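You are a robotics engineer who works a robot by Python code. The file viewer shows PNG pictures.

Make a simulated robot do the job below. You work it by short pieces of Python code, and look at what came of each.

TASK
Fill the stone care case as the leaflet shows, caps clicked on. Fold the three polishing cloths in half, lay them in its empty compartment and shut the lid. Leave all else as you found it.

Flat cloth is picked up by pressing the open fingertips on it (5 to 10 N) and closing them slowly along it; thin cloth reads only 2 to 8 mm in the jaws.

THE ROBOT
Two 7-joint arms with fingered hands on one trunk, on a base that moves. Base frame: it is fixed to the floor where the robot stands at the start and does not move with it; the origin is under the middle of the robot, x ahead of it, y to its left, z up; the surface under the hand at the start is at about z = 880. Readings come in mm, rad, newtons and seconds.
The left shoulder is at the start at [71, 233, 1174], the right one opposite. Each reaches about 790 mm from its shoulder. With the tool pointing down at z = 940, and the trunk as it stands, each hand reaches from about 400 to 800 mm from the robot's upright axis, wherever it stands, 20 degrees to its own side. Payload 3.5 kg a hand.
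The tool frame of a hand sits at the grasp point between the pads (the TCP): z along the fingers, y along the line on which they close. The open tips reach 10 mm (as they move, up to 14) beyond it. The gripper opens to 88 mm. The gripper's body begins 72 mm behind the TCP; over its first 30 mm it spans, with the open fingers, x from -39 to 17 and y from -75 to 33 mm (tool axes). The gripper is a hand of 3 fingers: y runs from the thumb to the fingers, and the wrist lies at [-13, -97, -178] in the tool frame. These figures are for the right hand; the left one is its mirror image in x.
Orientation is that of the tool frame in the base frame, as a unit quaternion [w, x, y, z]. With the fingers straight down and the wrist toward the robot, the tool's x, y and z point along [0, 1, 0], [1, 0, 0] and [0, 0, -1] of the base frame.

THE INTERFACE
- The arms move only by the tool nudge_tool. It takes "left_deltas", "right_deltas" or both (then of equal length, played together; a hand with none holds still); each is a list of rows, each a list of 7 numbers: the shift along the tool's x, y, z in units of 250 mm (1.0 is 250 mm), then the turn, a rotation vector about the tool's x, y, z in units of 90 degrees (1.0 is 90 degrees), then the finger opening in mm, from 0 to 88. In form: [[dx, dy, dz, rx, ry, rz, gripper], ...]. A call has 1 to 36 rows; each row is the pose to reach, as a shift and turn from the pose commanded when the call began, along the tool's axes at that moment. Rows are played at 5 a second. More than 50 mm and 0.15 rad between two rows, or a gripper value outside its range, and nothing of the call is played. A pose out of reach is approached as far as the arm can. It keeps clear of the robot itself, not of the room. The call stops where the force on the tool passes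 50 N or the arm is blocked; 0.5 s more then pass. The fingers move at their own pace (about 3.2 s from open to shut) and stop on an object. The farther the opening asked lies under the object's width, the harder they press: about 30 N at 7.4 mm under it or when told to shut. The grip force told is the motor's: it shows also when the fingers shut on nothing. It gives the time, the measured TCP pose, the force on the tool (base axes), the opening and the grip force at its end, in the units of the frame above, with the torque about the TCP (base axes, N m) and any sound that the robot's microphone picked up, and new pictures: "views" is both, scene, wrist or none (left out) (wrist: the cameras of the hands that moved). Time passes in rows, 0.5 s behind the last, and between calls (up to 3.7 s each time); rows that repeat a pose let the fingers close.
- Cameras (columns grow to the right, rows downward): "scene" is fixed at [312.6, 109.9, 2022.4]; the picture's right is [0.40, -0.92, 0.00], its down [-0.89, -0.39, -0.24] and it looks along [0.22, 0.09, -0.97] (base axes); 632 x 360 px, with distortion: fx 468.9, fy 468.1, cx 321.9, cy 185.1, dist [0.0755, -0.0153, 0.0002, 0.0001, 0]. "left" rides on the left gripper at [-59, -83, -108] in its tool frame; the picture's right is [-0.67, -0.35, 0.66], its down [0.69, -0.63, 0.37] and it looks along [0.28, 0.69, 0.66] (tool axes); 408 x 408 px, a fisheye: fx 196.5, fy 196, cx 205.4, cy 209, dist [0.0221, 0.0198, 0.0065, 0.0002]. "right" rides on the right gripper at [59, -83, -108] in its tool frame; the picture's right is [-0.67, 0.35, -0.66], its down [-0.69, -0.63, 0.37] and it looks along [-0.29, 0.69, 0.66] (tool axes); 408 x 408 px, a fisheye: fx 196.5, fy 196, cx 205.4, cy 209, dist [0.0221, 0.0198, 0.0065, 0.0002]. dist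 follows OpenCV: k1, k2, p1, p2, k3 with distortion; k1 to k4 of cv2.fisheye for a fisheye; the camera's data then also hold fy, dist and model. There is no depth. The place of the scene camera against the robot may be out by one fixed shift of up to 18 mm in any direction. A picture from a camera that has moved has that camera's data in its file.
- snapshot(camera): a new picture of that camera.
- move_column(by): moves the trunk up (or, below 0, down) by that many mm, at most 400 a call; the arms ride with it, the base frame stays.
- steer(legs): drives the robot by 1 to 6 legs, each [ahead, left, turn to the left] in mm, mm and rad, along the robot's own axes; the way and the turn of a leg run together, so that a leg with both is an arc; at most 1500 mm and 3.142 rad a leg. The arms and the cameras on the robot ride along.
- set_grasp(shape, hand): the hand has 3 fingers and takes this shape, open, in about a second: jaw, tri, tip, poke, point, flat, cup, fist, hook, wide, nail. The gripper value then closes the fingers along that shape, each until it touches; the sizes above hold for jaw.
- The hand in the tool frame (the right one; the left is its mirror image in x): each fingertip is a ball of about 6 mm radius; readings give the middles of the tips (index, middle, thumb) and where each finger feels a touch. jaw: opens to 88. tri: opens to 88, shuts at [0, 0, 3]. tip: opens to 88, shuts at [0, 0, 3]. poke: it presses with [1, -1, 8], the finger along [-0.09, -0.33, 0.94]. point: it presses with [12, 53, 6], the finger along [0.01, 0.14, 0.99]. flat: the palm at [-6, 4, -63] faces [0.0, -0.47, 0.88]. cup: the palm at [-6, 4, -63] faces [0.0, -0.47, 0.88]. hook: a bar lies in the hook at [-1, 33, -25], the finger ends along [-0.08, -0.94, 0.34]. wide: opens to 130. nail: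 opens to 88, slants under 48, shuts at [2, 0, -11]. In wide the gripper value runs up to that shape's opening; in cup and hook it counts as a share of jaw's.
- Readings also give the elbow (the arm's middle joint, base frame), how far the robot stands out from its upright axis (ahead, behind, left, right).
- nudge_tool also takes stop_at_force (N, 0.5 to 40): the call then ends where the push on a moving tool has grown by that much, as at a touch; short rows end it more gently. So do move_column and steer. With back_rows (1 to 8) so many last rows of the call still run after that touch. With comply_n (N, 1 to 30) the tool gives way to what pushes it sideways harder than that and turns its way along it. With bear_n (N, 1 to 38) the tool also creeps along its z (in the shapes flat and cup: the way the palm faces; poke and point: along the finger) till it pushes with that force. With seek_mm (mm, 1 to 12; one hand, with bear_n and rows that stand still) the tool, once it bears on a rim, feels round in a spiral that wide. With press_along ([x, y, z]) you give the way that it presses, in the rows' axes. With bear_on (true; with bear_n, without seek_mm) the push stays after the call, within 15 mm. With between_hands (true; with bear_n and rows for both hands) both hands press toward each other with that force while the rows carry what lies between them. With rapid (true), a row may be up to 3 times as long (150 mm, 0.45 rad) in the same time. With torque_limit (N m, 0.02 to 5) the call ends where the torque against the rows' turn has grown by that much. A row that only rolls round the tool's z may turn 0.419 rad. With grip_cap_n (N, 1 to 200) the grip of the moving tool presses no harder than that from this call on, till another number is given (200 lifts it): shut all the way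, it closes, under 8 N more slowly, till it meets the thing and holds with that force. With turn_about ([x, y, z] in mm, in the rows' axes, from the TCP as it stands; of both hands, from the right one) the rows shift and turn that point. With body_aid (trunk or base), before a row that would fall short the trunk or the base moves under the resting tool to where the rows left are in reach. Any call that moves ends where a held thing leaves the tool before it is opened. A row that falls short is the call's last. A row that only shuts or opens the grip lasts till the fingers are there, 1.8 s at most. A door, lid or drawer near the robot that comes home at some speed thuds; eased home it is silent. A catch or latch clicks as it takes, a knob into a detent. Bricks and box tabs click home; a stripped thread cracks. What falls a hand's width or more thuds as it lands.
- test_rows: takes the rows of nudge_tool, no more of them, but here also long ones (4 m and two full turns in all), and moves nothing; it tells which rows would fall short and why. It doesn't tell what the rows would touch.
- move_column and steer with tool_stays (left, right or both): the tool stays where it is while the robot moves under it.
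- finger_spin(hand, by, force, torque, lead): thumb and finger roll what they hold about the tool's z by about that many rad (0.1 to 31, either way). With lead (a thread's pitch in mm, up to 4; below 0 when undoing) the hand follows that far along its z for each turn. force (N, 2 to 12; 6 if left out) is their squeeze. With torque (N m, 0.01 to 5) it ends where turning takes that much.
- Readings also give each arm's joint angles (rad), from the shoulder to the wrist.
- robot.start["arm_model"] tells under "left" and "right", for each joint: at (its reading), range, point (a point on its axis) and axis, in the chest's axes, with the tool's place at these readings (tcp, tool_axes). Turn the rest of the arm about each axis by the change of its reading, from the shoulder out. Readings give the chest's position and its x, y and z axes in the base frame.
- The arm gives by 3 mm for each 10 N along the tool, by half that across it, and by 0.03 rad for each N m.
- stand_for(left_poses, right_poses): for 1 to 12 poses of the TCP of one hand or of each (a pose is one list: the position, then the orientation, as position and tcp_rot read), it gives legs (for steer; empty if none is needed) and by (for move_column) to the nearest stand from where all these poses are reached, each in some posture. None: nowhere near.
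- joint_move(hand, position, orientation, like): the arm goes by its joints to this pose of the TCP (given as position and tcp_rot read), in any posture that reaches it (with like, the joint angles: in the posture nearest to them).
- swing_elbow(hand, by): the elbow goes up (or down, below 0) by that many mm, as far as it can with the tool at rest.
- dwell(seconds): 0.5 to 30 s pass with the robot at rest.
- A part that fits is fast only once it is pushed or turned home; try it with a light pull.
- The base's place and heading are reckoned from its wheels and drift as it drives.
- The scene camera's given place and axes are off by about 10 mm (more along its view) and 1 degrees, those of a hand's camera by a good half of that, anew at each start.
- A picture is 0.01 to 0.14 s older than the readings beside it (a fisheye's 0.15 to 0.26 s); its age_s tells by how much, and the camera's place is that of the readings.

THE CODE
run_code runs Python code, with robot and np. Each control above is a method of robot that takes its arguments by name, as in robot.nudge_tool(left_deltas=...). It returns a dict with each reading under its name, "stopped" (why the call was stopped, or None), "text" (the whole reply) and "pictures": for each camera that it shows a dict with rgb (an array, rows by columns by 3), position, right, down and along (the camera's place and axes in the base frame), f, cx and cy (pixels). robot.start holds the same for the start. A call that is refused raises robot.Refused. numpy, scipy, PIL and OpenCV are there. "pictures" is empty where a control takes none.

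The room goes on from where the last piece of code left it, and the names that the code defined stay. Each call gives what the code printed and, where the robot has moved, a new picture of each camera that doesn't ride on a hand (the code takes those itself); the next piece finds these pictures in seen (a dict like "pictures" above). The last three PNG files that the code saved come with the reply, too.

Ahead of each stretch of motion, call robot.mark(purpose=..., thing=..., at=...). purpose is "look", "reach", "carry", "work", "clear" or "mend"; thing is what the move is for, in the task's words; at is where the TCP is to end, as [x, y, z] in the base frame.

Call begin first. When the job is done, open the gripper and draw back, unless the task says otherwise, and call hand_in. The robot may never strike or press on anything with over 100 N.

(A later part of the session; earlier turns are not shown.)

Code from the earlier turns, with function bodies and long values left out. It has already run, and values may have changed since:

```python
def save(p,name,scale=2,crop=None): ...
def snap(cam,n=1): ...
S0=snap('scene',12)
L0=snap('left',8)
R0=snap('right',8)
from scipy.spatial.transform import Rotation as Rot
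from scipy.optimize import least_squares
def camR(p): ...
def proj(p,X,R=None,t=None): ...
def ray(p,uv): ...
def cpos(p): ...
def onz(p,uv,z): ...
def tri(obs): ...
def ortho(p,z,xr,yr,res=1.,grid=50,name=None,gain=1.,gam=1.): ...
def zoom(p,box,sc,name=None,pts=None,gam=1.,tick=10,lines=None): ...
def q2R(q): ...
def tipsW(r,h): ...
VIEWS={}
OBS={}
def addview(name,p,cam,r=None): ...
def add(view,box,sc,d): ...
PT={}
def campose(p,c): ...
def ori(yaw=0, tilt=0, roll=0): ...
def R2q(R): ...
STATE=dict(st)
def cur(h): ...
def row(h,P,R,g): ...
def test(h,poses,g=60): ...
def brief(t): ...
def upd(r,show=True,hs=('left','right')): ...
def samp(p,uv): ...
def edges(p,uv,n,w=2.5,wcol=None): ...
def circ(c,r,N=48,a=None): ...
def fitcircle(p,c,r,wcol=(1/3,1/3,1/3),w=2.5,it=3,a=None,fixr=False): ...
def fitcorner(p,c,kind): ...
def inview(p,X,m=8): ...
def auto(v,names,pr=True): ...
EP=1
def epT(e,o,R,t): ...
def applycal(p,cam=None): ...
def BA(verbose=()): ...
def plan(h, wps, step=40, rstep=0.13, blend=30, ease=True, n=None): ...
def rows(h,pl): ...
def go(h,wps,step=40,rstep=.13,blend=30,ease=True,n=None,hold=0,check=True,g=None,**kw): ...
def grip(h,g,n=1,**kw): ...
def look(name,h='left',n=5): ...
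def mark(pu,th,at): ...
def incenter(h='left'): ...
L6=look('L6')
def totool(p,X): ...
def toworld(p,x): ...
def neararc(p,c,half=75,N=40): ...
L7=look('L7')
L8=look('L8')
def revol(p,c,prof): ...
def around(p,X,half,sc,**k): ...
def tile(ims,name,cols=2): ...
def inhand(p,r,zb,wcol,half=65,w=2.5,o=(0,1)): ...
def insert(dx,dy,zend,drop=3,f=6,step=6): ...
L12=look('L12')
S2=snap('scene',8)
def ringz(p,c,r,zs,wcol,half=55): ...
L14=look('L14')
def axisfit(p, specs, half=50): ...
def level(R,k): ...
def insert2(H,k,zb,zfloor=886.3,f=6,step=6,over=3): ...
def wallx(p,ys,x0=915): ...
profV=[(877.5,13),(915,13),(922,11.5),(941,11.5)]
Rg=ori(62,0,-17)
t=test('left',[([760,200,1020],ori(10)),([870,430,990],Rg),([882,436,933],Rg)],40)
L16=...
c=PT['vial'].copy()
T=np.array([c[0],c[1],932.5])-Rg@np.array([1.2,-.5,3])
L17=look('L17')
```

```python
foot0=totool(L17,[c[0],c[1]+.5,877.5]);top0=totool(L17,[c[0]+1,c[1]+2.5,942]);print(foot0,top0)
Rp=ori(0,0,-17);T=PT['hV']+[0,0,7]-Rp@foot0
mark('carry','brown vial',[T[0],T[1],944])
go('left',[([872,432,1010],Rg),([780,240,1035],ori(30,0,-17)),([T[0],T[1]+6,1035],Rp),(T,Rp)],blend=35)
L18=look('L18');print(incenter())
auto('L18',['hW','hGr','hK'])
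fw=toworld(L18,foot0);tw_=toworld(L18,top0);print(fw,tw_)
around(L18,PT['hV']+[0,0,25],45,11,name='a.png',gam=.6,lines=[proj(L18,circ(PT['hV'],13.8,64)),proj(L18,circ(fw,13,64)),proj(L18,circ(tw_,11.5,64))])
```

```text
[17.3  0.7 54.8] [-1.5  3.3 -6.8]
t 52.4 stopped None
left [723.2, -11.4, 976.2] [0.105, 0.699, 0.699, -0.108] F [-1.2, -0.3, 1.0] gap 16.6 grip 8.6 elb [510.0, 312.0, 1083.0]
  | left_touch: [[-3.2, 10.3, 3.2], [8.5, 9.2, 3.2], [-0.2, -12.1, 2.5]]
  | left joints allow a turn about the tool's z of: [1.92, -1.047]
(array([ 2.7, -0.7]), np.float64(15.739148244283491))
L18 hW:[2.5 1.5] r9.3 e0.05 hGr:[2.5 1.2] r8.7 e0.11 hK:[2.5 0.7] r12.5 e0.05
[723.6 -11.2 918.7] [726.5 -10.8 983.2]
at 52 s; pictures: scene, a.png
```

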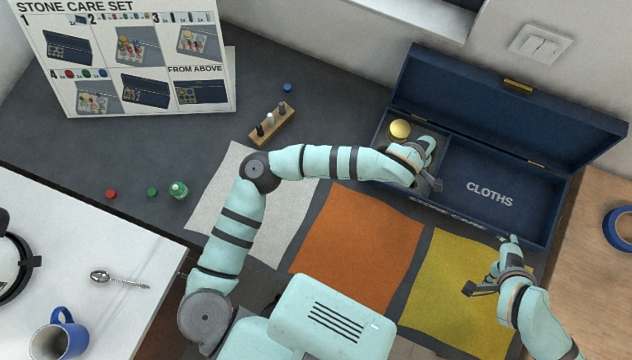

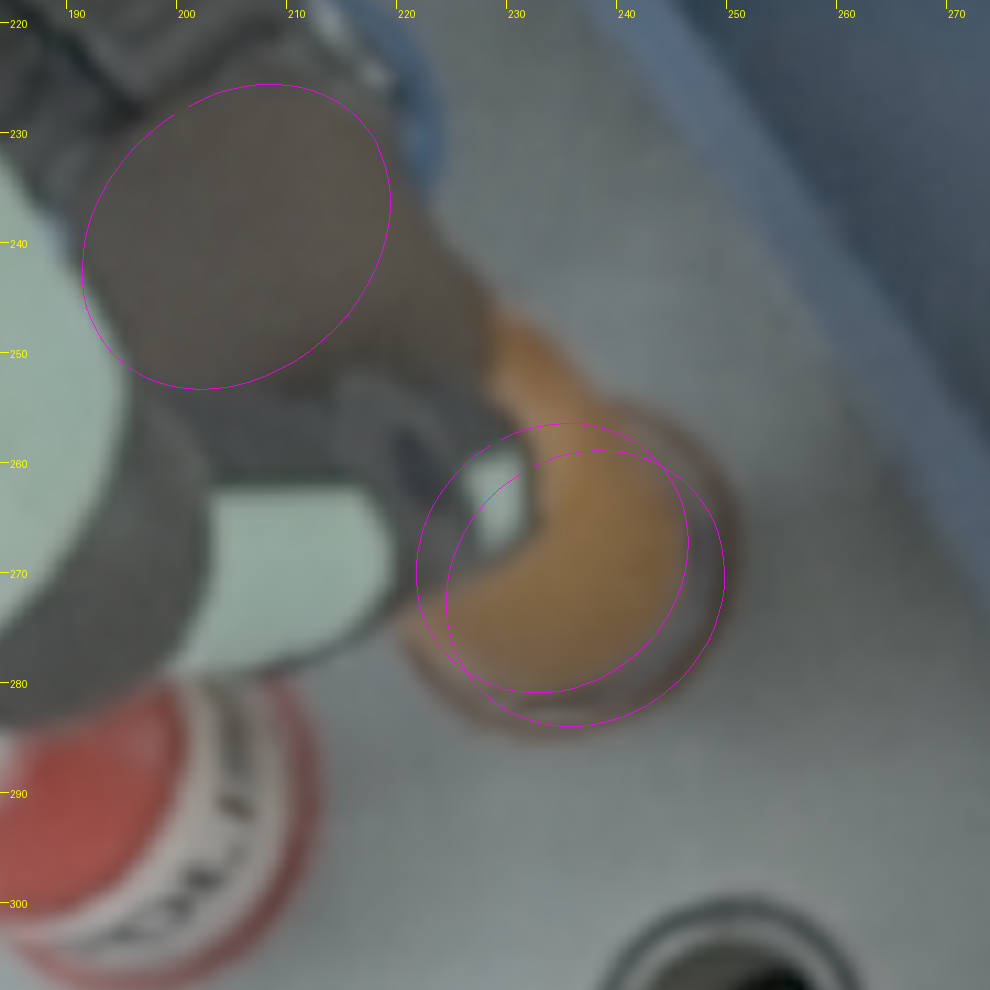

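```python
def campos_tool(p): return p['tR'].T@(p['position']-p['tp'])
print(campos_tool(L18),campos_tool(L17),campos_tool(L14))
hq=fitcircle(L18,PT['hV']+[2.5,.7,0],17.4,wcol=(1/3,)*3,a=neararc(L18,PT['hV'],80),w=1.5,fixr=True);print('ring',hq)
print('ring r in L14',fitcircle(L14,PT['hV']+[-1.3,0,0],17.4,wcol=(1/3,)*3,w=1.5))
fq=fitcircle(L18,fw,12.9,wcol=(-1,0,1),a=neararc(L18,fw,70),w=2,fixr=True);print('foot',fq)
fq0=fitcircle(L16,[c[0],c[1],877.5],12.9,wcol=(-1,0,1),a=neararc(L16,[c[0],c[1],877.5],80),w=2);print('foot before',fq0,c)
```

```text
[ -57.7  -83.6 -107.8] [ -58.   -82.4 -107.7] [ -57.7  -83.5 -107.4]
ring (array([726.4, -10.8, 909. ]), 17.4, np.float64(0.12180005210951078), np.float64(1.0))
ring r in L14 (array([723.8, -11.3, 909. ]), np.float64(17.46959887972479), np.float64(0.06116036131096991), np.float64(1.0))
foot (array([723.9, -11. , 918.7]), 12.9, np.float64(0.09511388682680508), np.float64(1.0))
foot before (array([881.8, 435.2, 877.5]), np.float64(12.534133166758945), np.float64(0.1244710954218196), np.float64(1.0)) [882.1 435.3 942. ]
at 52 s; pictures: none, as the robot has not moved
```

```python
def kfrom(foot,top):
    s=(foot[:2]-top[:2])/(foot[2]-top[2]);return np.array([s,top[:2]-s*top[2]])
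k=kfrom(foot0,top0)
r=insert2([726.0,-10.9],k,foot0[2],f=5)
L19=look('L19');around(L19,PT['hV']+[0,0,15],60,8,name='a.png',gam=.7)
```

```text
t 54.3 stopped None
left [723.1, -11.8, 942.4] [0.12, 0.702, 0.696, -0.089] F [0.3, -1.0, 5.5] gap 16.4 grip 11.8 elb [512.0, 319.0, 1063.0]
  | left_touch: [[-4.5, 10.3, 3.2], [6.4, 10.1, 2.3], [0.0, -12.3, 2.1]]
  | left joints allow a turn about the tool's z of: [1.92, -1.222]
foot [726.3 -11.3 885. ]
at 54 s; pictures: scene, a.png
```

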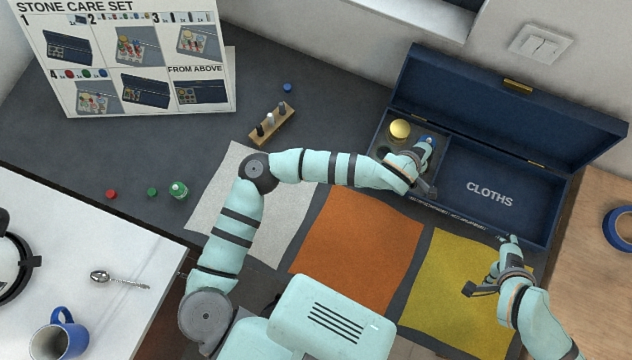

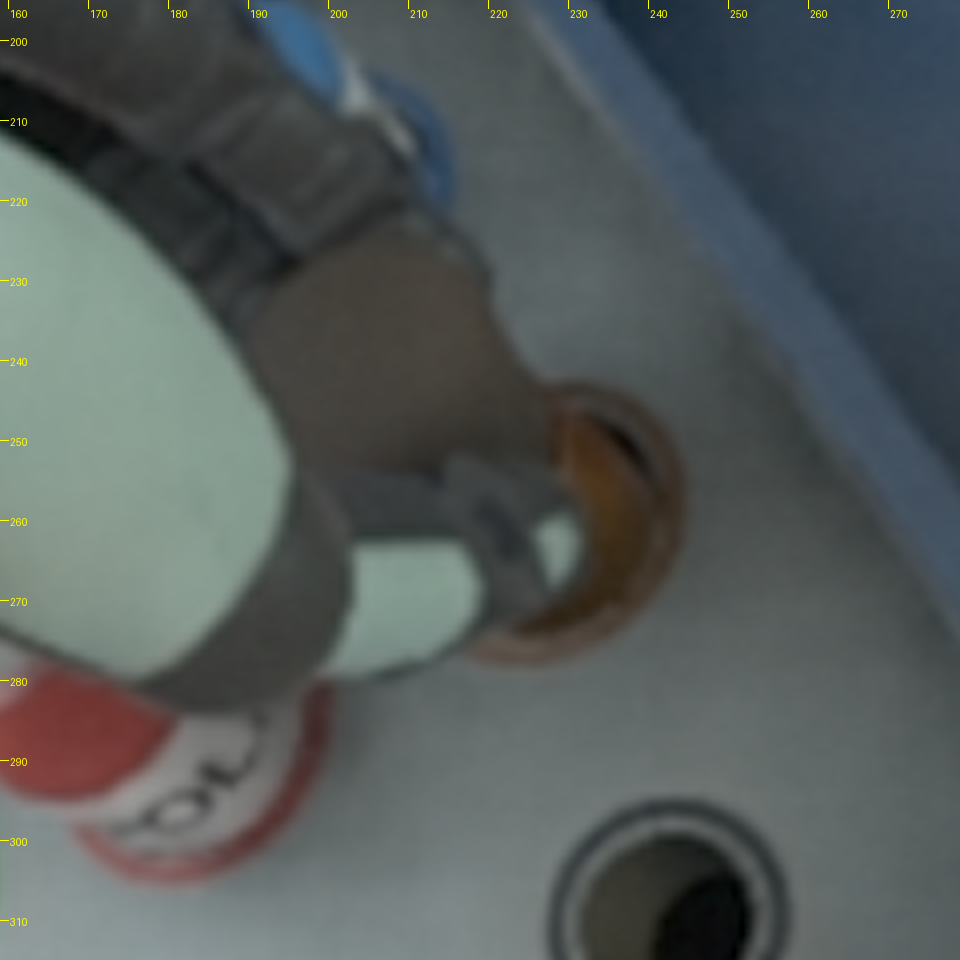

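```python
print('kettle',onz(S2,(42,262),1000),onz(S2,(30,262),950),'mug',onz(S2,(48,345),1000),onz(S2,(62,308),950),'leaflet',onz(S2,(67,117),877),onz(S2,(235,111),877))
c=PT['tipG'].copy();print(c);Rg=ori(35)
print(brief(test('left',[([722,0,1010],Rp),([c[0],c[1],1000],Rg),([c[0],c[1],922],Rg),([c[0],c[1],1010],Rg),([723,89,1010],ori(-55)),([723,89,930],ori(-55))])))
mark('clear','brown vial',[723,-11,1000])
grip('left',33)
p,R=cur('left')
mark('reach','green bottle',[c[0],c[1],922])
go('left',[([p[0],p[1],1005],R,33),([600,230,1030],ori(15),50),([c[0]+6,c[1]-10,1015],Rg,56),([c[0],c[1],975],Rg,56)],blend=40)
L20=look('L20')
profG=[(877.5,18),(924,18),(935,7),(951.5,2.5)]
tile([around(L20,[c[0],c[1],915],45,9,gam=.7,lines=revol(L20,c,profG)),zoom(L20,(0,0,408,408),2,gam=.7,tick=50,pts=proj(L20,np.array(list(PT.values()))))],'a.png')
```

```text
kettle [ 169.8  664.3 1000. ] [153.3 715.  950. ] mug [  33.2  563.  1000. ] [ 95.2 600.  950. ] leaflet [494.7 872.5 877. ] [685.  491.5 877. ]
[431.5 509.8 954.9]
left hand would fall short: row 5, 6 (row 5: joint 2 at its end (1 is at the shoulder); short by 120.0 mm and 0.367 rad; another posture of the arm reaches the last pose; )
t 56.5 stopped None
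left [724.0, -12.1, 942.4] [0.119, 0.702, 0.696, -0.089] F [-0.9, 0.0, 0.0] gap 31.9 grip 0.0 elb [512.0, 318.0, 1064.0]
  | left_mean force: [-0.8, -0.25, 0.73]
  | right_mean force: [-0.35, -2.82, -0.08]
  | left joints allow a turn about the tool's z of: [1.92, -1.222]
  tips [[-4.3, 23.8, 3.5], [9.2, 21.3, 2.8], [1.1, -24.5, 2.7]]
t 61.6 stopped None
left [430.0, 509.6, 972.5] [0.001, 0.461, 0.887, 0.0] F [-0.6, -2.0, 0.4] gap 56.7 grip 0.0 elb [89.0, 573.0, 1067.0]
  | left joints allow a turn about the tool's z of: [0.175, 0.0]
at 62 s; pictures: scene, a.png
```

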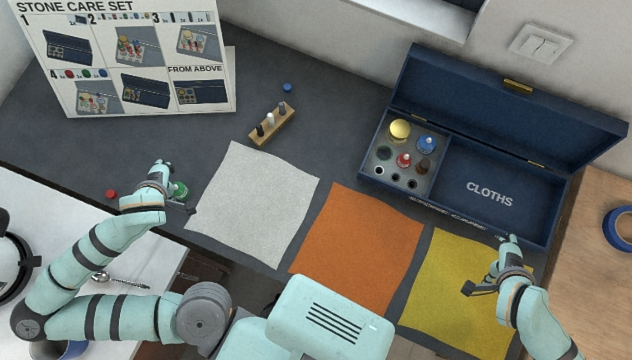

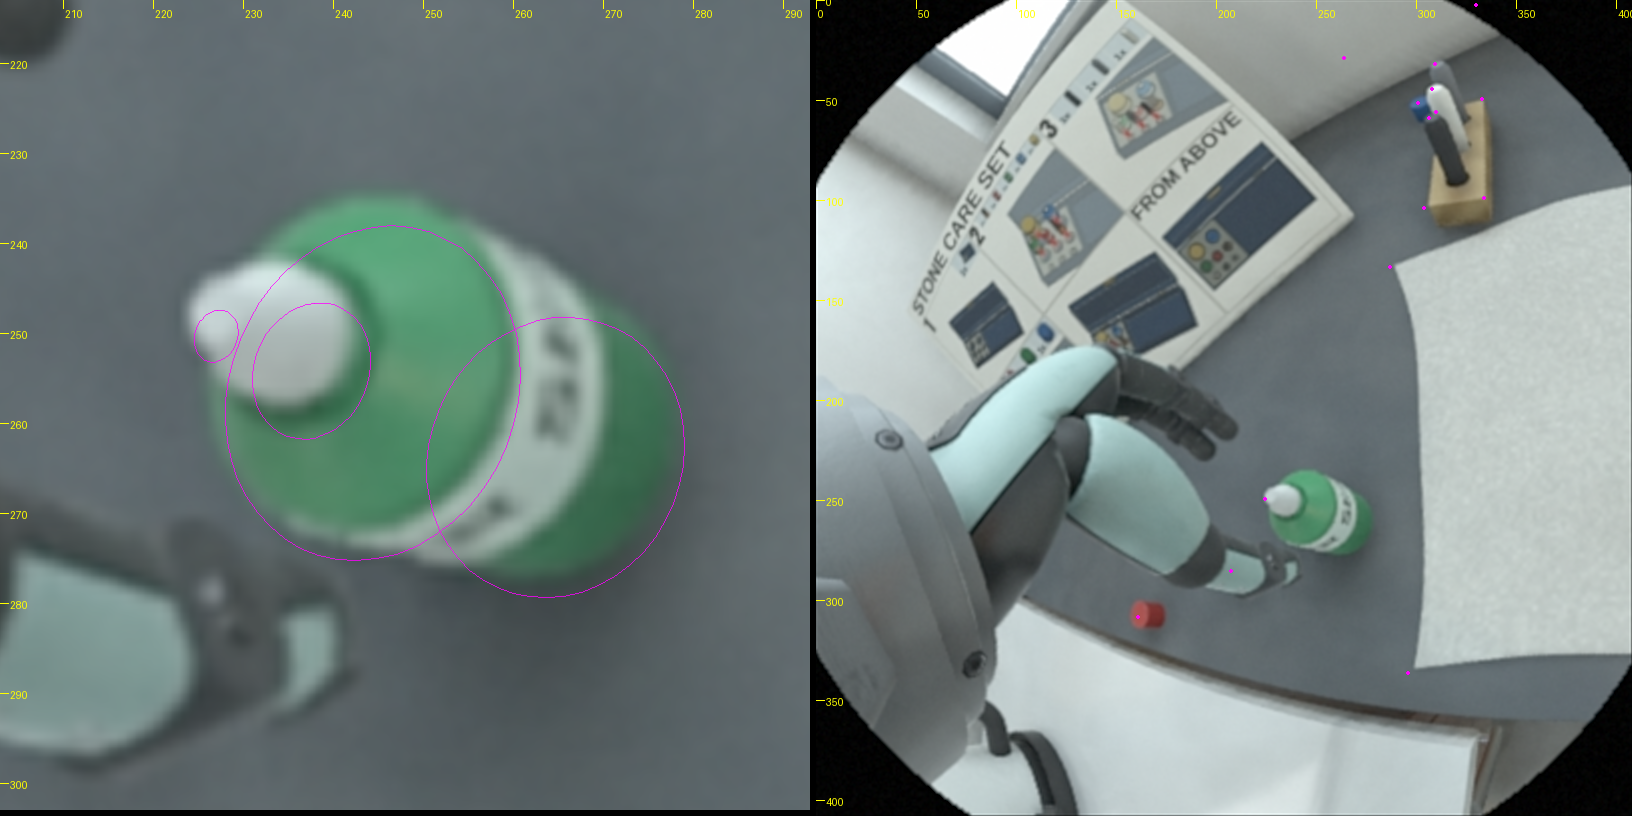

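```python
print(STATE['left_joint angles'],STATE['chest position'])
print(tri([(S0,np.array([189.3,247.8])),(L0,np.array([259.5,393.]))]))
AM=robot.start['arm_model']
def fk(h,q,cp=None,cR=None,all=False):
    m=AM[h];R=np.eye(3);t=np.zeros(3);pts=[]
    for i in range(7):
        a=np.array(m['axis'][i]);a=a/np.linalg.norm(a);p=np.array(m['point'][i]);pts.append(R@p+t)
        Ri=Rot.from_rotvec(a*(q[i]-m['at'][i])).as_matrix();t=t+R@(p-Ri@p);R=R@Ri
    P=R@np.array(m['tcp'])+t;Rt=R@np.array(m['tool_axes']).T
    cp=np.array(STATE['chest position']) if cp is None else cp;cR=np.array(STATE['chest axes']).T if cR is None else cR
    if all: return cp+cR@P,cR@Rt,cp+np.array(pts)@cR.T
    return cp+cR@P,cR@Rt
P,R,pts=fk('left',STATE['left_joint angles'],all=True);print(P,pts)
def ikfam(h,P,R,cp=None,cR=None,n=60,seed=0):
    rg=np.array(AM[h]['range']);rs=np.random.RandomState(seed);out=[]
    def f(q):
        a,b=fk(h,q,cp,cR);return np.r_[(a-P)/100,Rot.from_matrix(R.T@b).as_rotvec()]
    for i in range(n):
        s=least_squares(f,rs.uniform(rg[:,0],rg[:,1]),bounds=(rg[:,0],rg[:,1]),max_nfev=40)
        if s.cost<1e-6: out.append(s.x)
    return out
S3=snap('scene',6);S3['cam']='scene';applycal(S3)
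tile([zoom(S2,(0,190,200,360),4),zoom(S3,(0,190,200,360),4)],'a.png')
```

```text
[2.215, 2.506, -1.485, 2.505, 2.028, -1.836, 1.637] [149.9, 67.5, 1025.6]
(array([317.1, 444. , 838.8]), [array([0. , 0.2]), array([-0.2, -0.1])])
[427.2 509.5 974.9] [[ 185.9  240.6 1015.2]
 [ 210.4  298.5 1039.5]
 [ 167.1  377.8 1043.4]
 [  88.3  574.  1066.9]
 [ 175.6  555.5 1102.5]
 [ 340.   464.7 1152.5]
 [ 367.2  483.6 1108.6]]
at 62 s; pictures: a.png
```

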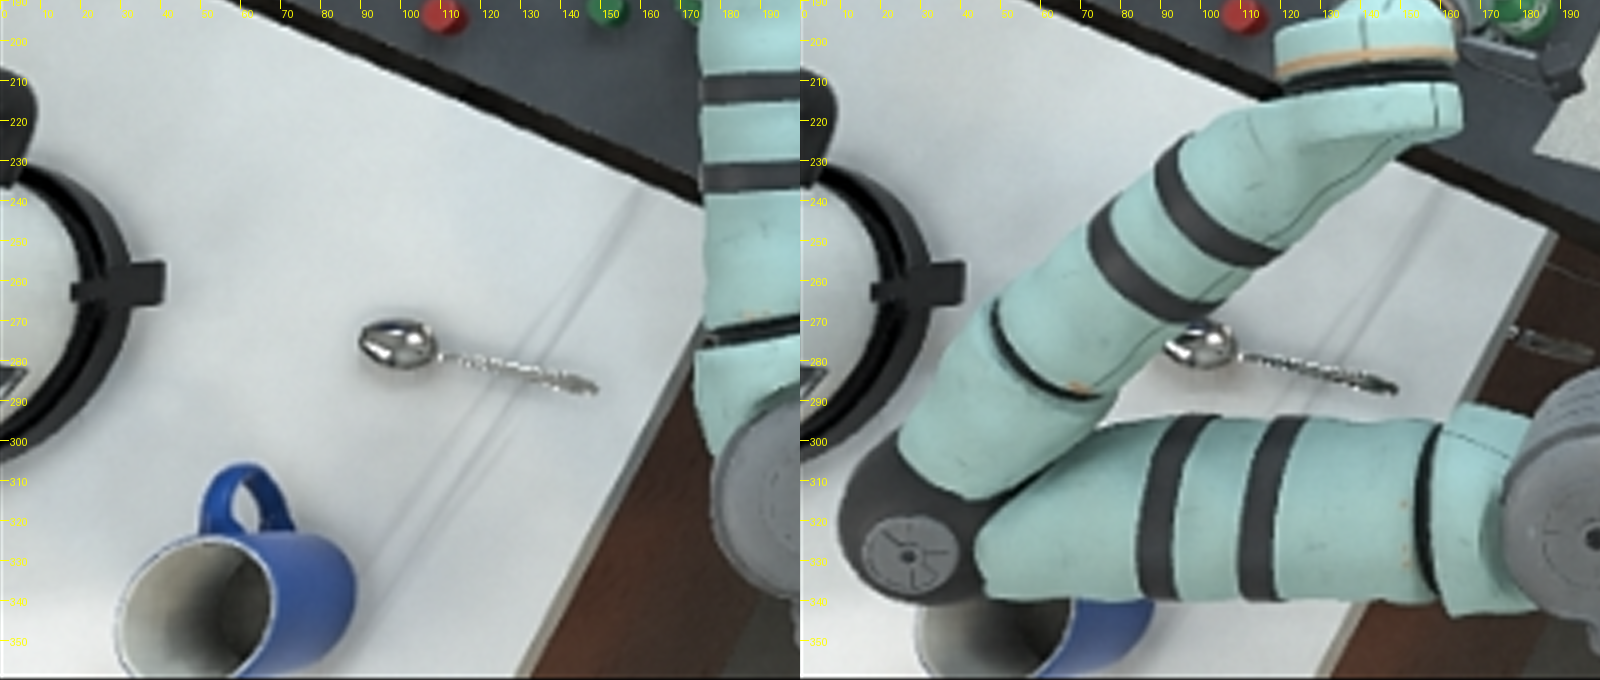

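```python
mark('reach','green bottle',[c[0],c[1],922])
r=upd(robot.move_column(by=80,tool_stays='left'));print(STATE['left_joint angles'],STATE['chest position'],STATE['chest axes'])
L21=look('L21')
def botfit(p,c,r,wc_foot,wl,zl=(901,922.7)):
    out=[fitcircle(p,[c[0],c[1],z],r,wcol=w,a=neararc(p,[c[0],c[1],z],55),w=3.5,fixr=True) for z,w in((877.5,wc_foot),(zl[0],-np.array(wl)),(zl[1],wl))]
    for o in out: print('  ',o)
    return out
c=np.array([434.,511.5,951.5])
for p in(L20,L21): botfit(p,c,18,(.5,-1,.5),(1,0,0))
tile([around(p,[c[0],c[1],915],45,9,gam=.7,lines=revol(p,c,profG)) for p in(L20,L21)],'a.png')
for yw in(-55,-45):
  print(brief(test('left',[([c[0],c[1],922],Rg),([c[0]+10,c[1],1005],Rg),([640,300,1015],ori(10)),([723,95,1010],ori(yw)),([723,89,930],ori(yw))])))
```

```text
t 63.1 stopped None
left [429.1, 509.7, 972.9] [0.0, 0.461, 0.887, 0.0] F [-0.5, -0.7, 0.5] gap 56.7 grip 0.1 elb [75.0, 565.0, 1104.0]
right [545.0, -200.7, 1060.4] [0.0, 0.709, 0.705, 0.0] F [-1.3, -2.3, -0.1] gap 87.8 grip 0.0 elb [290.1, -437.0, 1149.0]
  | left hand out of reach, approached as far as the arm can: row 1
[2.011, 2.512, -1.414, 2.513, 1.946, -1.653, 1.585] [145.0, 67.0, 1036.0] [[0.9579, -0.0042, -0.2871], [0.0045, 1.0, 0.0002], [0.2871, -0.0015, 0.9579]]
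   (array([434.5, 511.2, 877.5]), 18, np.float64(0.09374042554425102), np.float64(1.0))
   (array([434.3, 510.6, 901. ]), 18, np.float64(0.09769296709769854), np.float64(1.0))
   (array([434.4, 510.8, 922.7]), 18, np.float64(0.09356225975898044), np.float64(1.0))
   (array([433.1, 512.5, 877.5]), 18, np.float64(0.10679794875480125), np.float64(1.0))
   (array([433. , 512.1, 901. ]), 18, np.float64(0.08912724301867002), np.float64(1.0))
   (array([433.2, 512.2, 922.7]), 18, np.float64(0.0454168576363165), np.float64(1.0))
left hand would fall short: row 1 (row 1: joint 2, 4 at its end (1 is at the shoulder); short by 41.0 mm and 0.0 rad; another posture of the arm reaches the last pose; )
left hand would fall short: row 1 (row 1: joint 2, 4 at its end (1 is at the shoulder); short by 41.0 mm and 0.0 rad; another posture of the arm reaches the last pose; )
at 63 s; pictures: scene, a.png
```

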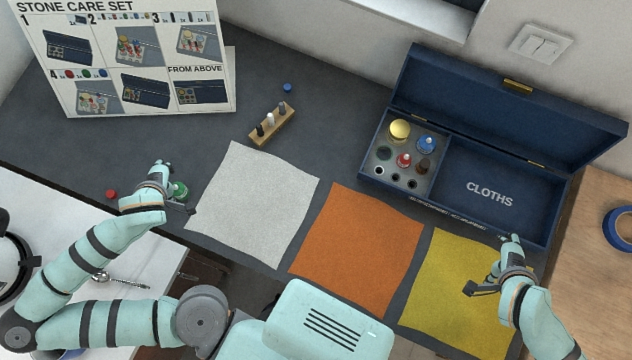

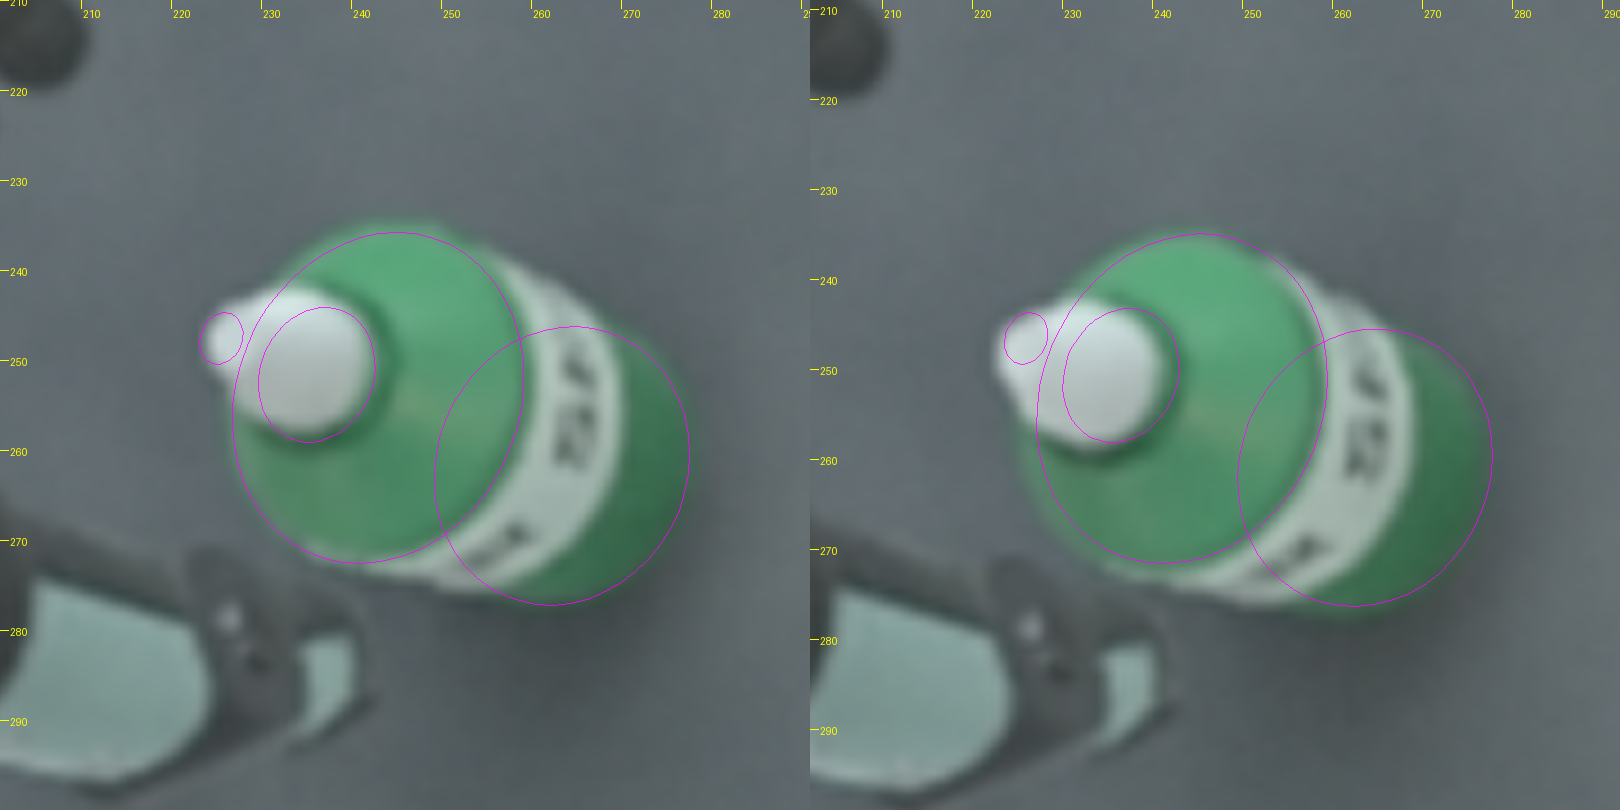

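```python
def chest_at(dz):
    # dz: trunk shift from the start height; fitted from readings at 0 and -120 (base at this stand)
    s=-dz/120;pitch=.1335+s*(.3075-.1335);cp=np.array([100.3+50*s,67,1157-131.3*s])
    return cp,Rot.from_euler('zy',[0,0]).as_matrix()@Rot.from_rotvec([0,0,.0043]).as_matrix()@Rot.from_rotvec([0,pitch,0]).as_matrix()
np.set_printoptions(precision=2)
def family(h,P,R,q0,cp=None,cR=None,span=1.2):
    rg=np.array(AM[h]['range']);out=[]
    def f(q,a3):
        a,b=fk(h,q,cp,cR);return np.r_[(a-P)/100,Rot.from_matrix(R.T@b).as_rotvec(),q[2]-a3]
    for sg in(1,-1):
        q=np.array(q0,float)
        for d in np.arange(0 if sg>0 else .2,span,.2):
            s=least_squares(f,q,args=(q0[2]+sg*d,),max_nfev=30);q=s.x
            if s.cost<1e-6: out.append((q.copy(),np.minimum(q-rg[:,0],rg[:,1]-q).min(),fk(h,q,cp,cR,True)[2][3]))
    return sorted(out,key=lambda t:t[0][2])
q0=STATE['left_joint angles']
for yaw in(35,10,-15):
    print('yaw',yaw)
    for q,m,e in family('left',np.array([430,511,924.]),ori(yaw),q0): print('  ',q,round(m,2),e.round())
```

```text
yaw 35
   [ 3.06  2.8  -2.21  2.54  1.96 -2.52  1.82] -0.23 [148. 553. 910.]
   [ 2.6   2.61 -2.01  2.55  1.77 -1.97  1.66] -0.04 [ 98. 575. 999.]
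   [ 2.27  2.54 -1.81  2.56  1.71 -1.69  1.62] -0.05 [  81.  574. 1057.]
   [ 1.97  2.51 -1.61  2.57  1.68 -1.48  1.6 ] -0.05 [  74.  565. 1104.]
   [ 1.67  2.52 -1.41  2.56  1.65 -1.27  1.58] -0.05 [  73.  550. 1149.]
   [ 1.35  2.57 -1.21  2.56  1.61 -1.04  1.56] -0.05 [  79.  526. 1196.]
   [ 0.98  2.69 -1.01  2.55  1.55 -0.72  1.55] -0.12 [ 100.  482. 1254.]
yaw 10
   [ 2.73  2.75 -2.01  2.45  1.89 -1.85  1.01] -0.19 [ 91. 559. 955.]
   [ 2.27  2.64 -1.81  2.46  1.83 -1.41  0.9 ] -0.07 [  57.  561. 1042.]
   [ 1.9   2.61 -1.61  2.47  1.81 -1.11  0.83] -0.04 [  48.  550. 1108.]
   [ 1.53  2.62 -1.41  2.47  1.83 -0.82  0.75] -0.05 [  54.  528. 1169.]
   [ 1.12  2.69 -1.21  2.46  1.91 -0.49  0.59] -0.12 [  78.  492. 1234.]
   [ 0.41  2.97 -1.01  2.44  4.36 -0.31 -1.75] -1.5 [ 185.  387. 1317.]
yaw -15
   [ 2.75  2.75 -2.01  2.3   2.13 -1.79  0.47] -0.19 [ 95. 559. 952.]
   [ 2.22  2.62 -1.81  2.32  2.13 -1.29  0.23] -0.06 [  57.  562. 1051.]
   [ 1.81  2.59 -1.61  2.32  2.22 -0.98  0.04] -0.02 [  53.  549. 1122.]
   [ 1.42  2.6  -1.41  2.32  2.41 -0.72 -0.22] -0.04 [  66.  526. 1185.]
   [ 0.96  2.68 -1.21  2.31  2.95 -0.5  -0.78] -0.11 [ 101.  487. 1250.]
at 63 s; pictures: none, as the robot has not moved
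```

```python
def best(h,P,R,q0,dz):
    cp,cR=chest_at(dz);F=family(h,np.array(P,float),R,q0,cp,cR,span=.9)
    if not F: return 'none'
    b=max(F,key=lambda t:t[1]);return f'{b[1]:.2f} e{b[2].round()}'
qn=[2.0,2.2,-1.4,2.3,1.9,-1.6,1.6];qf=[1.9,.8,-1.3,1.,1.7,-1.4,1.3]
for dz in(-40,-10,20):
    print('dz',dz)
    for nm,P,R,q in[('green',[432,511,922],ori(25),qn),('green hi',[432,511,1020],ori(25),qn),('capG',[404,574,888],ori(35),qn),('capG hi',[404,574,990],ori(35),qn),('capR',[361,662,888],ori(50),qn),('capR hi',[361,662,990],ori(50),qn),('hB',[785,1,965],ori(-25),qf),('hG',[723,89,930],ori(-55),qf),('capB',[798,392,888],ori(10),qf)]:
        print('  ',nm,best('left',P,R,q,dz))
```

```text
dz -40
   green 0.05 e[ 169.  512. 1330.]
   green hi 0.07 e[  83.  586. 1120.]
   capG 0.15 e[ 171.  528. 1313.]
   capG hi 0.06 e[  35.  553. 1218.]
   capR 0.19 e[ 101.  549. 1278.]
   capR hi -0.02 e[  19.  531. 1243.]
   hB 0.48 e[ 465.  215. 1147.]
   hG 1.03 e[ 468.  371. 1092.]
   capB 1.03 e[ 430.  465. 1125.]
dz -10
   green 0.11 e[ 188.  532. 1339.]
   green hi 0.09 e[  76.  588. 1150.]
   capG 0.21 e[ 182.  550. 1318.]
   capG hi 0.15 e[  41.  568. 1236.]
   capR 0.32 e[ 113.  568. 1291.]
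   capR hi 0.08 e[  37.  540. 1295.]
   hB none
   hG 0.95 e[ 456.  358. 1108.]
   capB 0.88 e[ 428.  445. 1136.]
dz 20
   green 0.18 e[ 162.  580. 1304.]
   green hi 0.12 e[ 117.  538. 1371.]
   capG 0.30 e[ 169.  577. 1307.]
   capG hi 0.19 e[ 116.  537. 1373.]
   capR 0.43 e[ 104.  587. 1285.]
   capR hi 0.20 e[  55.  554. 1329.]
   hB none
   hG 0.90 e[ 446.  341. 1148.]
   capB 0.66 e[ 426.  416. 1145.]
at 63 s; pictures: none, as the robot has not moved
```

```python
np.set_printoptions(precision=1)
r=upd(robot.move_column(by=105));print(STATE['left_joint angles'],STATE['chest position'])
c=np.array([433.7,511.5,951.5]);Rg=ori(28)
for yw in(-55,):
  print(brief(test('left',[([c[0],c[1],975],Rg),([c[0],c[1],922],Rg),([c[0]+10,c[1],1005],Rg),([640,300,1015],ori(5)),([723,95,1010],ori(yw)),([723,89,930],ori(yw))])))
```

```text
t 64.9 stopped None
left [430.4, 509.8, 1076.6] [0.0, 0.461, 0.887, 0.001] F [-0.6, -0.8, -0.1] gap 56.7 grip 0.1 elb [78.0, 507.0, 1364.0]
right [546.9, -200.9, 1163.6] [-0.001, 0.71, 0.705, 0.001] F [-2.0, -1.2, -1.0] gap 87.8 grip 0.1 elb [279.0, -429.0, 1255.0]
[0.787, 2.524, -0.77, 2.4, 1.78, -0.925, 1.525] [100.1, 67.5, 1151.9]
every row is in reach
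at 65 s; pictures: scene
```

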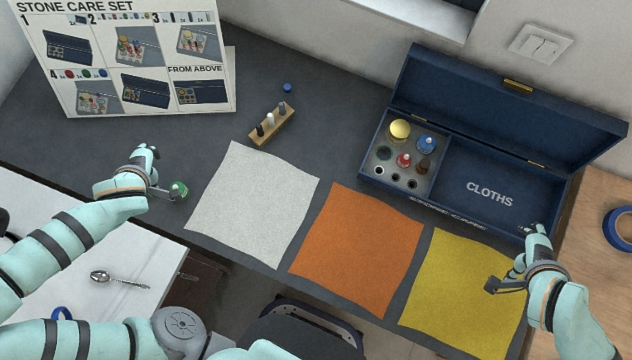

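```python
go('left',[([c[0],c[1],962],Rg,54)])
L22=look('L22');o=botfit(L22,c,18,(.5,-1,.5),(1,0,0));cc=np.mean([q[0] for q in o],0)
assert np.hypot(*(cc-c)[:2])<5
c[:2]=cc[:2];T=c-Rg@np.array([1.,-1.2,0])
go('left',[([T[0],T[1],921],Rg,52)],step=25)
grip('left',0,2,grip_cap_n=14);L23=look('L23');print(incenter())
zg=STATE['left_position'][2];zb=zg-877.5
k=axisfit(L23,[(zb,18,(.5,-1,.5)),(zg-901,18.1,(-1,0,0)),(zg-922.7,18.1,(1,0,0))]);print(np.degrees(k[0]),k[1])
tile([around(L23,[c[0],c[1],910],45,9,gam=.7,lines=revol(L23,c,profG)),zoom(L22,(0,0,408,408),2,gam=.7,tick=50,pts=proj(L22,np.array(list(PT.values()))))],'a.png')
```

```text
t 66.4 stopped None
left [432.6, 511.5, 962.3] [0.001, 0.514, 0.858, -0.002] F [-0.9, -0.8, 1.4] gap 56.1 grip 0.1 elb [123.0, 560.0, 1312.0]
  | left joints allow a turn about the tool's z of: [0.349, -0.873]
   (array([434. , 511.5, 877.5]), 18, np.float64(0.13381054290828698), np.float64(1.0))
   (array([433.8, 511. , 901. ]), 18, np.float64(0.08101570918964984), np.float64(1.0))
   (array([434. , 511. , 922.7]), 18, np.float64(0.07024213215191029), np.float64(1.0))
t 67.4 stopped None
left [436.1, 511.2, 922.2] [-0.001, 0.514, 0.858, 0.004] F [-0.2, -1.0, 0.5] gap 53.1 grip 0.1 elb [146.0, 577.0, 1285.0]
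  | left joints allow a turn about the tool's z of: [6.283, -0.873]
t 69.4 stopped None
left [436.1, 511.1, 921.6] [-0.001, 0.514, 0.858, 0.003] F [-0.5, -1.3, 0.9] gap 26.2 grip 9.0 elb [146.0, 577.0, 1284.0]
  | left_mean force: [-0.39, -1.23, 0.84]
  | left_touch: [[-4.9, 12.5, 4.5], [7.7, 11.5, 3.1], [0.2, -21.8, 3.2]]
  | right_mean force: [-2.02, -3.53, 0.2]
  | left joints allow a turn about the tool's z of: [6.283, -0.873]
  tips [[-5.0, 17.6, 4.6], [9.3, 15.1, 2.6], [-0.5, -25.3, 2.8]]
(array([-1.4, -3.7]), np.float64(21.613187880726453))
   (array([ 1.4, -1.5, 44.1]), np.float64(0.059575564360809234), np.float64(1.0))
   (array([ 1.5, -1.1, 20.6]), np.float64(0.05894649346572978), np.float64(0.775))
   (array([ 2. , -0.7, -1.1]), np.float64(0.12949851661001388), np.float64(0.7))
[-0.7 -1.1] [ 1.9 -0.7]
at 69 s; pictures: scene, a.png
```

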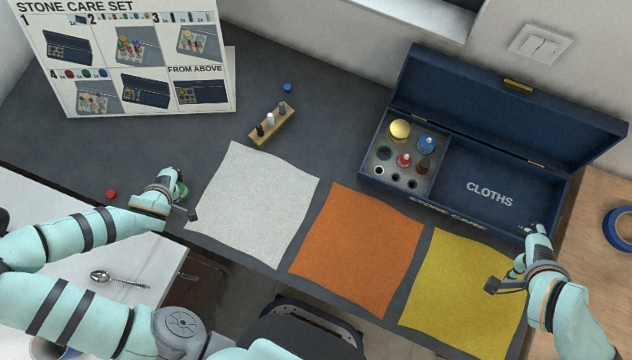

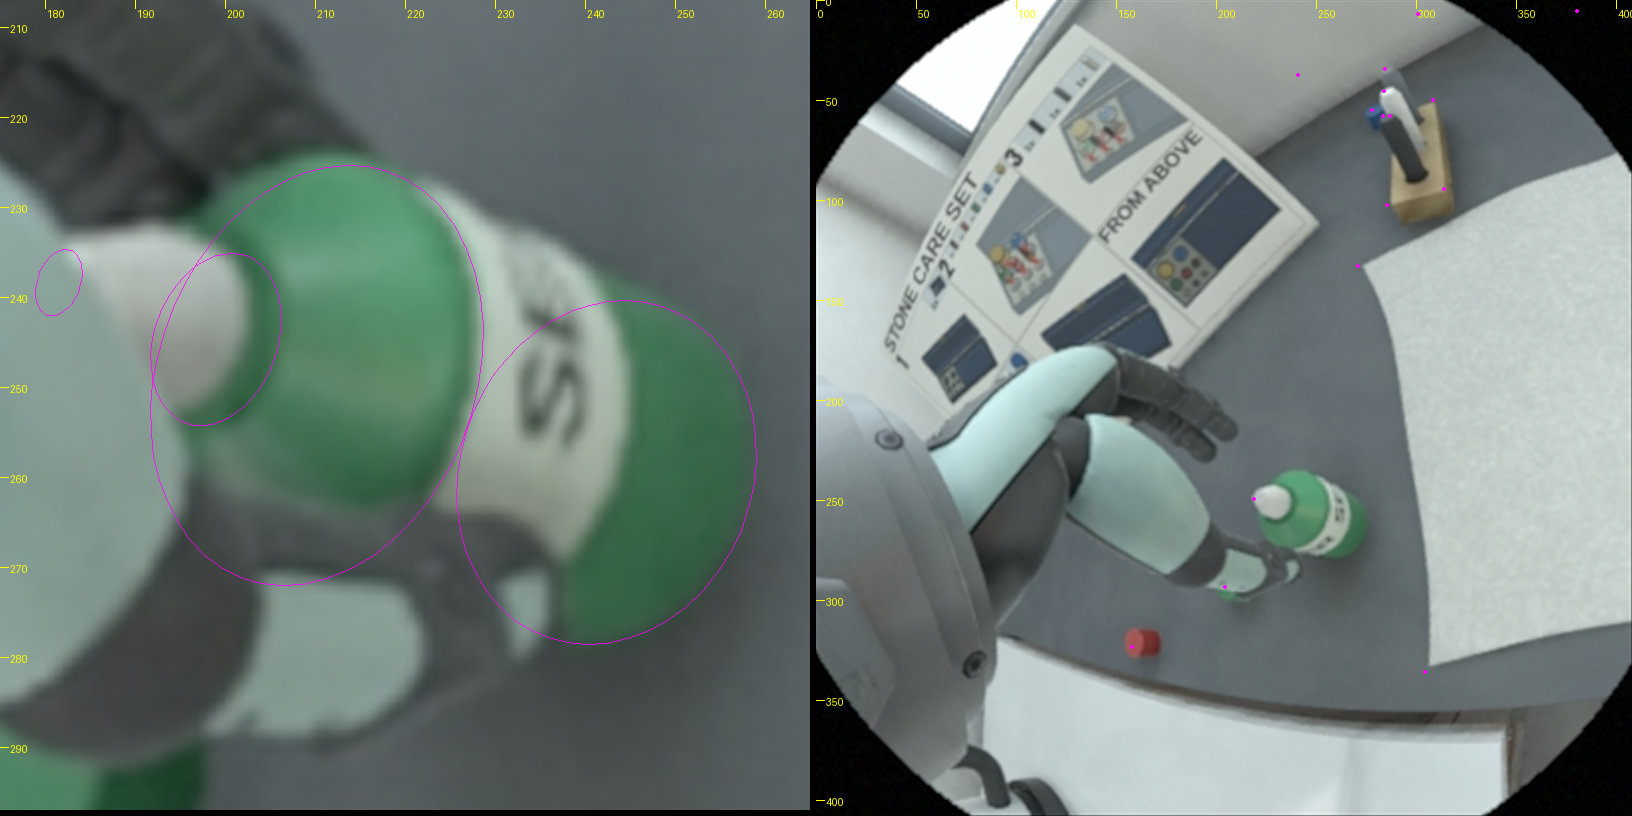

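```python
Rp=ori(-55);foot=np.r_[k[0]*zb+k[1],zb];T=PT['hG']+[0,0,7]-Rp@foot
mark('carry','green bottle',[T[0],T[1],930])
go('left',[([c[0]+12,c[1]-2,1005],Rg),([630,290,1018],ori(0)),([T[0]-3,T[1]+5,1010],Rp),(T+[0,0,8],Rp)],blend=35)
L24=look('L24');print(incenter())
auto('L24',['hW','hGr','hK'])
k=axisfit(L24,[(zb,18,(.5,-1,.5)),(zg-901,18.1,(-1,0,0)),(zg-922.7,18.1,(1,0,0))]);print(np.degrees(k[0]),k[1])
hq=fitcircle(L24,PT['hG'],22.6,wcol=(.6,-.1,.5),a=neararc(L24,PT['hG'],75),w=2,fixr=True);print('ring',hq,PT['hG'],fitcircle(L7,PT['hG'],22.6,wcol=(.6,-.1,.5),w=1.5))
foot=np.r_[k[0]*zb+k[1],zb];print(toworld(L24,foot))
around(L24,PT['hG']+[0,0,25],65,8,name='a.png',gam=.7,lines=[proj(L24,circ(hq[0],18.9,64)),proj(L24,circ(toworld(L24,foot),18,64))])
```

```text
t 74.5 stopped None
left [721.1, 85.7, 970.0] [0.002, 0.955, 0.298, 0.0] F [-0.5, -1.0, 0.4] gap 26.0 grip 9.4 elb [452.0, 349.0, 1093.0]
  | left_touch: [[-4.0, 11.8, 3.6], [8.3, 11.4, 2.7], [0.3, -21.0, 2.7]]
  | left joints allow a turn about the tool's z of: [0.524, -2.094]
(array([ 0.6, -4.4]), np.float64(21.295788194285723))
L24 hW:[ 0. -0.] r9.4 e0.07 hGr:[-0.1 -0.1] r8.6 e0.08 hK:[ 0.  -0.7] r12.5 e0.07
   (array([ 0.8, -3.4, 44.1]), np.float64(0.1098494065079519), np.float64(1.0))
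   (array([ 1. , -2.8, 20.6]), np.float64(0.10253403325605667), np.float64(0.775))
   (array([ 1.3, -2.5, -1.1]), np.float64(0.08102736227961382), np.float64(0.725))
[-0.7 -1.1] [ 1.3 -2.5]
ring (array([724.1,  88.8, 909.2]), 22.6, np.float64(0.07085697990443257), np.float64(1.0)) [723.7  88.8 909.2] (array([723.9,  88.8, 909.2]), np.float64(22.52425264987308), np.float64(0.061493802196716615), np.float64(1.0))
[719.9  88.7 925.9]
at 75 s; pictures: scene, a.png
```

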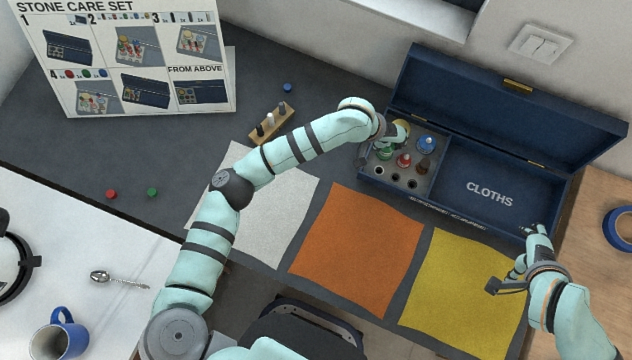

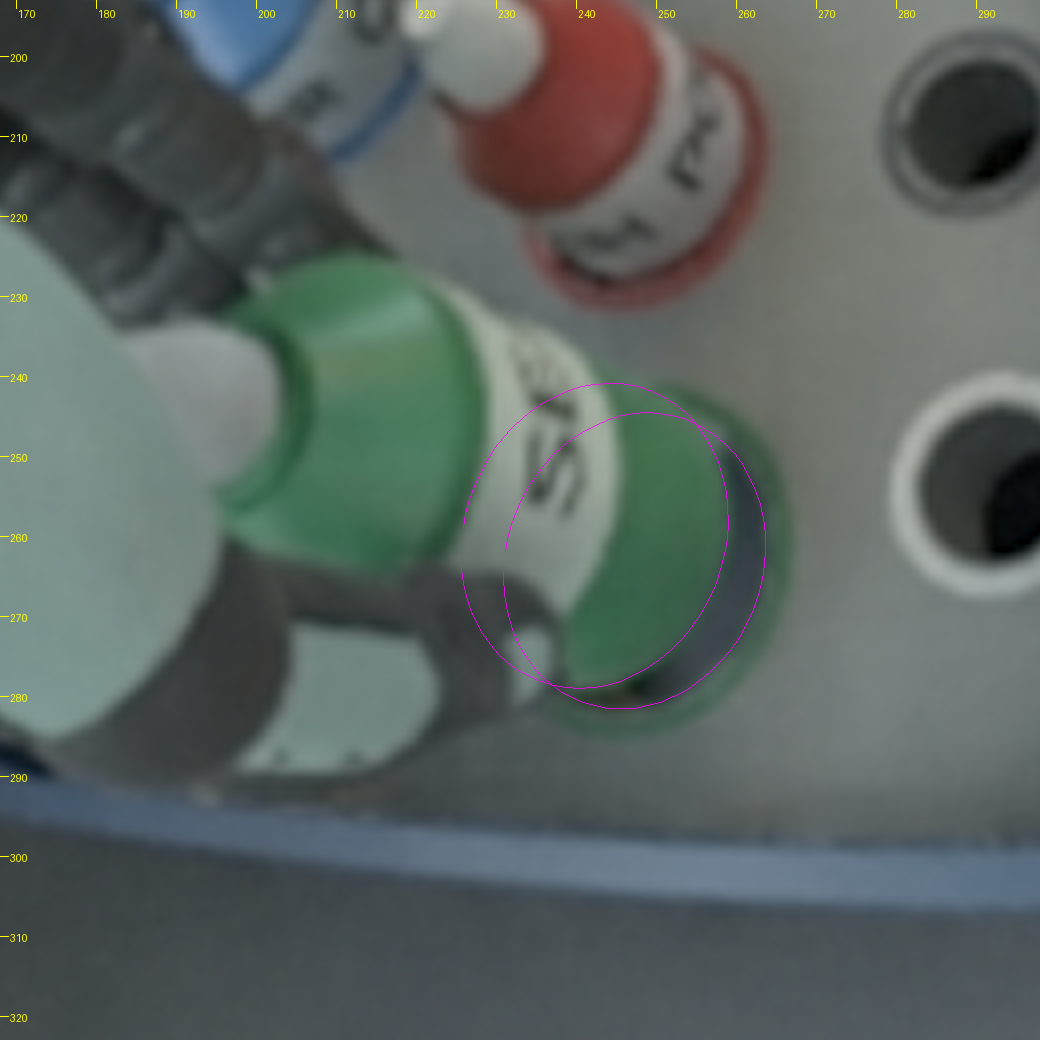

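```python
MOUNT={h:(p['tR'].T@camR(p),p['tR'].T@(p['position']-p['tp'])) for h,p in(('left',L0),('right',R0))}
print(MOUNT['left'][1])
def refresh(p):
    Rm,tm=MOUNT[p['cam']];R=camR(p)@Rm.T;t=p['position']-R@tm;d=t-p['tp'];a=np.degrees(Rot.from_matrix(p['tR'].T@R).as_rotvec());p['tp']=t;p['tR']=R;return d,a
for n in('L14','L18','L22','L23','L24'): print(n,refresh(VIEWS[n]))
def look(name,h='left',n=5):
    snap(h,2);p=snap(h,n);addview(name,p,h,STATE);p['ep']=EP;applycal(p);refresh(p)
    STATE[h+'_position']=p['tp'].tolist();STATE[h+'_tcp_rot']=R2q(p['tR']);return p
L24=look('L24');print(L24['tp'])
k=axisfit(L24,[(zb,18,(.5,-1,.5)),(zg-901,18.1,(-1,0,0)),(zg-922.7,18.1,(1,0,0))]);print(np.degrees(k[0]),k[1])
hq=fitcircle(L24,PT['hG'],22.55,wcol=(.6,-.1,.5),a=neararc(L24,PT['hG'],75),w=2,fixr=True);print(hq)
def insert2(H,k,zb,zfloor=886.3,f=6,step=6,over=3,zal=914):
    p,R=cur('left');R2=level(R,k);foot=np.r_[k[0]*zb+k[1],zb];T=np.array([H[0],H[1],0])-R2@foot
    r=go('left',[([T[0],T[1],min(p[2]-2,T[2]+zal)],R2),([T[0],T[1],T[2]+zfloor-over],R2)],step=step,blend=0,ease=False,stop_at_force=f)
    p,R=cur('left');print('foot',p+R@foot);return r
r=insert2(hq[0],k,zb,zal=917)
L25=look('L25');around(L25,PT['hG']+[0,0,15],70,7,name='a.png',gam=.7)
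```

```text
[ -57.5  -83.6 -107.7]
L14 (array([-0.1, -0.1, -0.2]), array([ 0.,  0., -0.]))
L18 (array([ 0. , -0. ,  0.2]), array([-0. ,  0.1,  0. ]))
L22 (array([ 0.5,  0. , -0. ]), array([ 0.1, -0. , -0.1]))
L23 (array([ 0.5, -0. , -0.1]), array([-0. ,  0. , -0.1]))
L24 (array([-1. ,  0.1,  0. ]), array([ 0. ,  0.1, -0.1]))
[720.1  85.8 970. ]
   (array([ 1.4, -2.8, 44.1]), np.float64(0.1326087233184512), np.float64(1.0))
   (array([ 1.7, -2.3, 20.6]), np.float64(0.1213198059523303), np.float64(0.775))
   (array([ 2.1, -1.9, -1.1]), np.float64(0.07838411722824176), np.float64(0.7))
[-0.8 -1.2] [ 2.  -1.9]
(array([724. ,  88.8, 909.2]), 22.55, np.float64(0.052365149140401065), np.float64(1.0))
t 76.8 stopped None
left [723.8, 85.5, 929.6] [0.008, 0.954, 0.298, 0.007] F [0.0, 1.2, 5.2] gap 26.7 grip 14.1 elb [446.0, 347.0, 1071.0]
  | left_touch: [[-4.7, 11.7, 2.9], [7.6, 11.9, 3.2], [0.3, -22.2, 3.3]]
  | left joints allow a turn about the tool's z of: [0.524, -2.094]
foot [724.2  88.1 885.5]
at 77 s; pictures: scene, a.png
```

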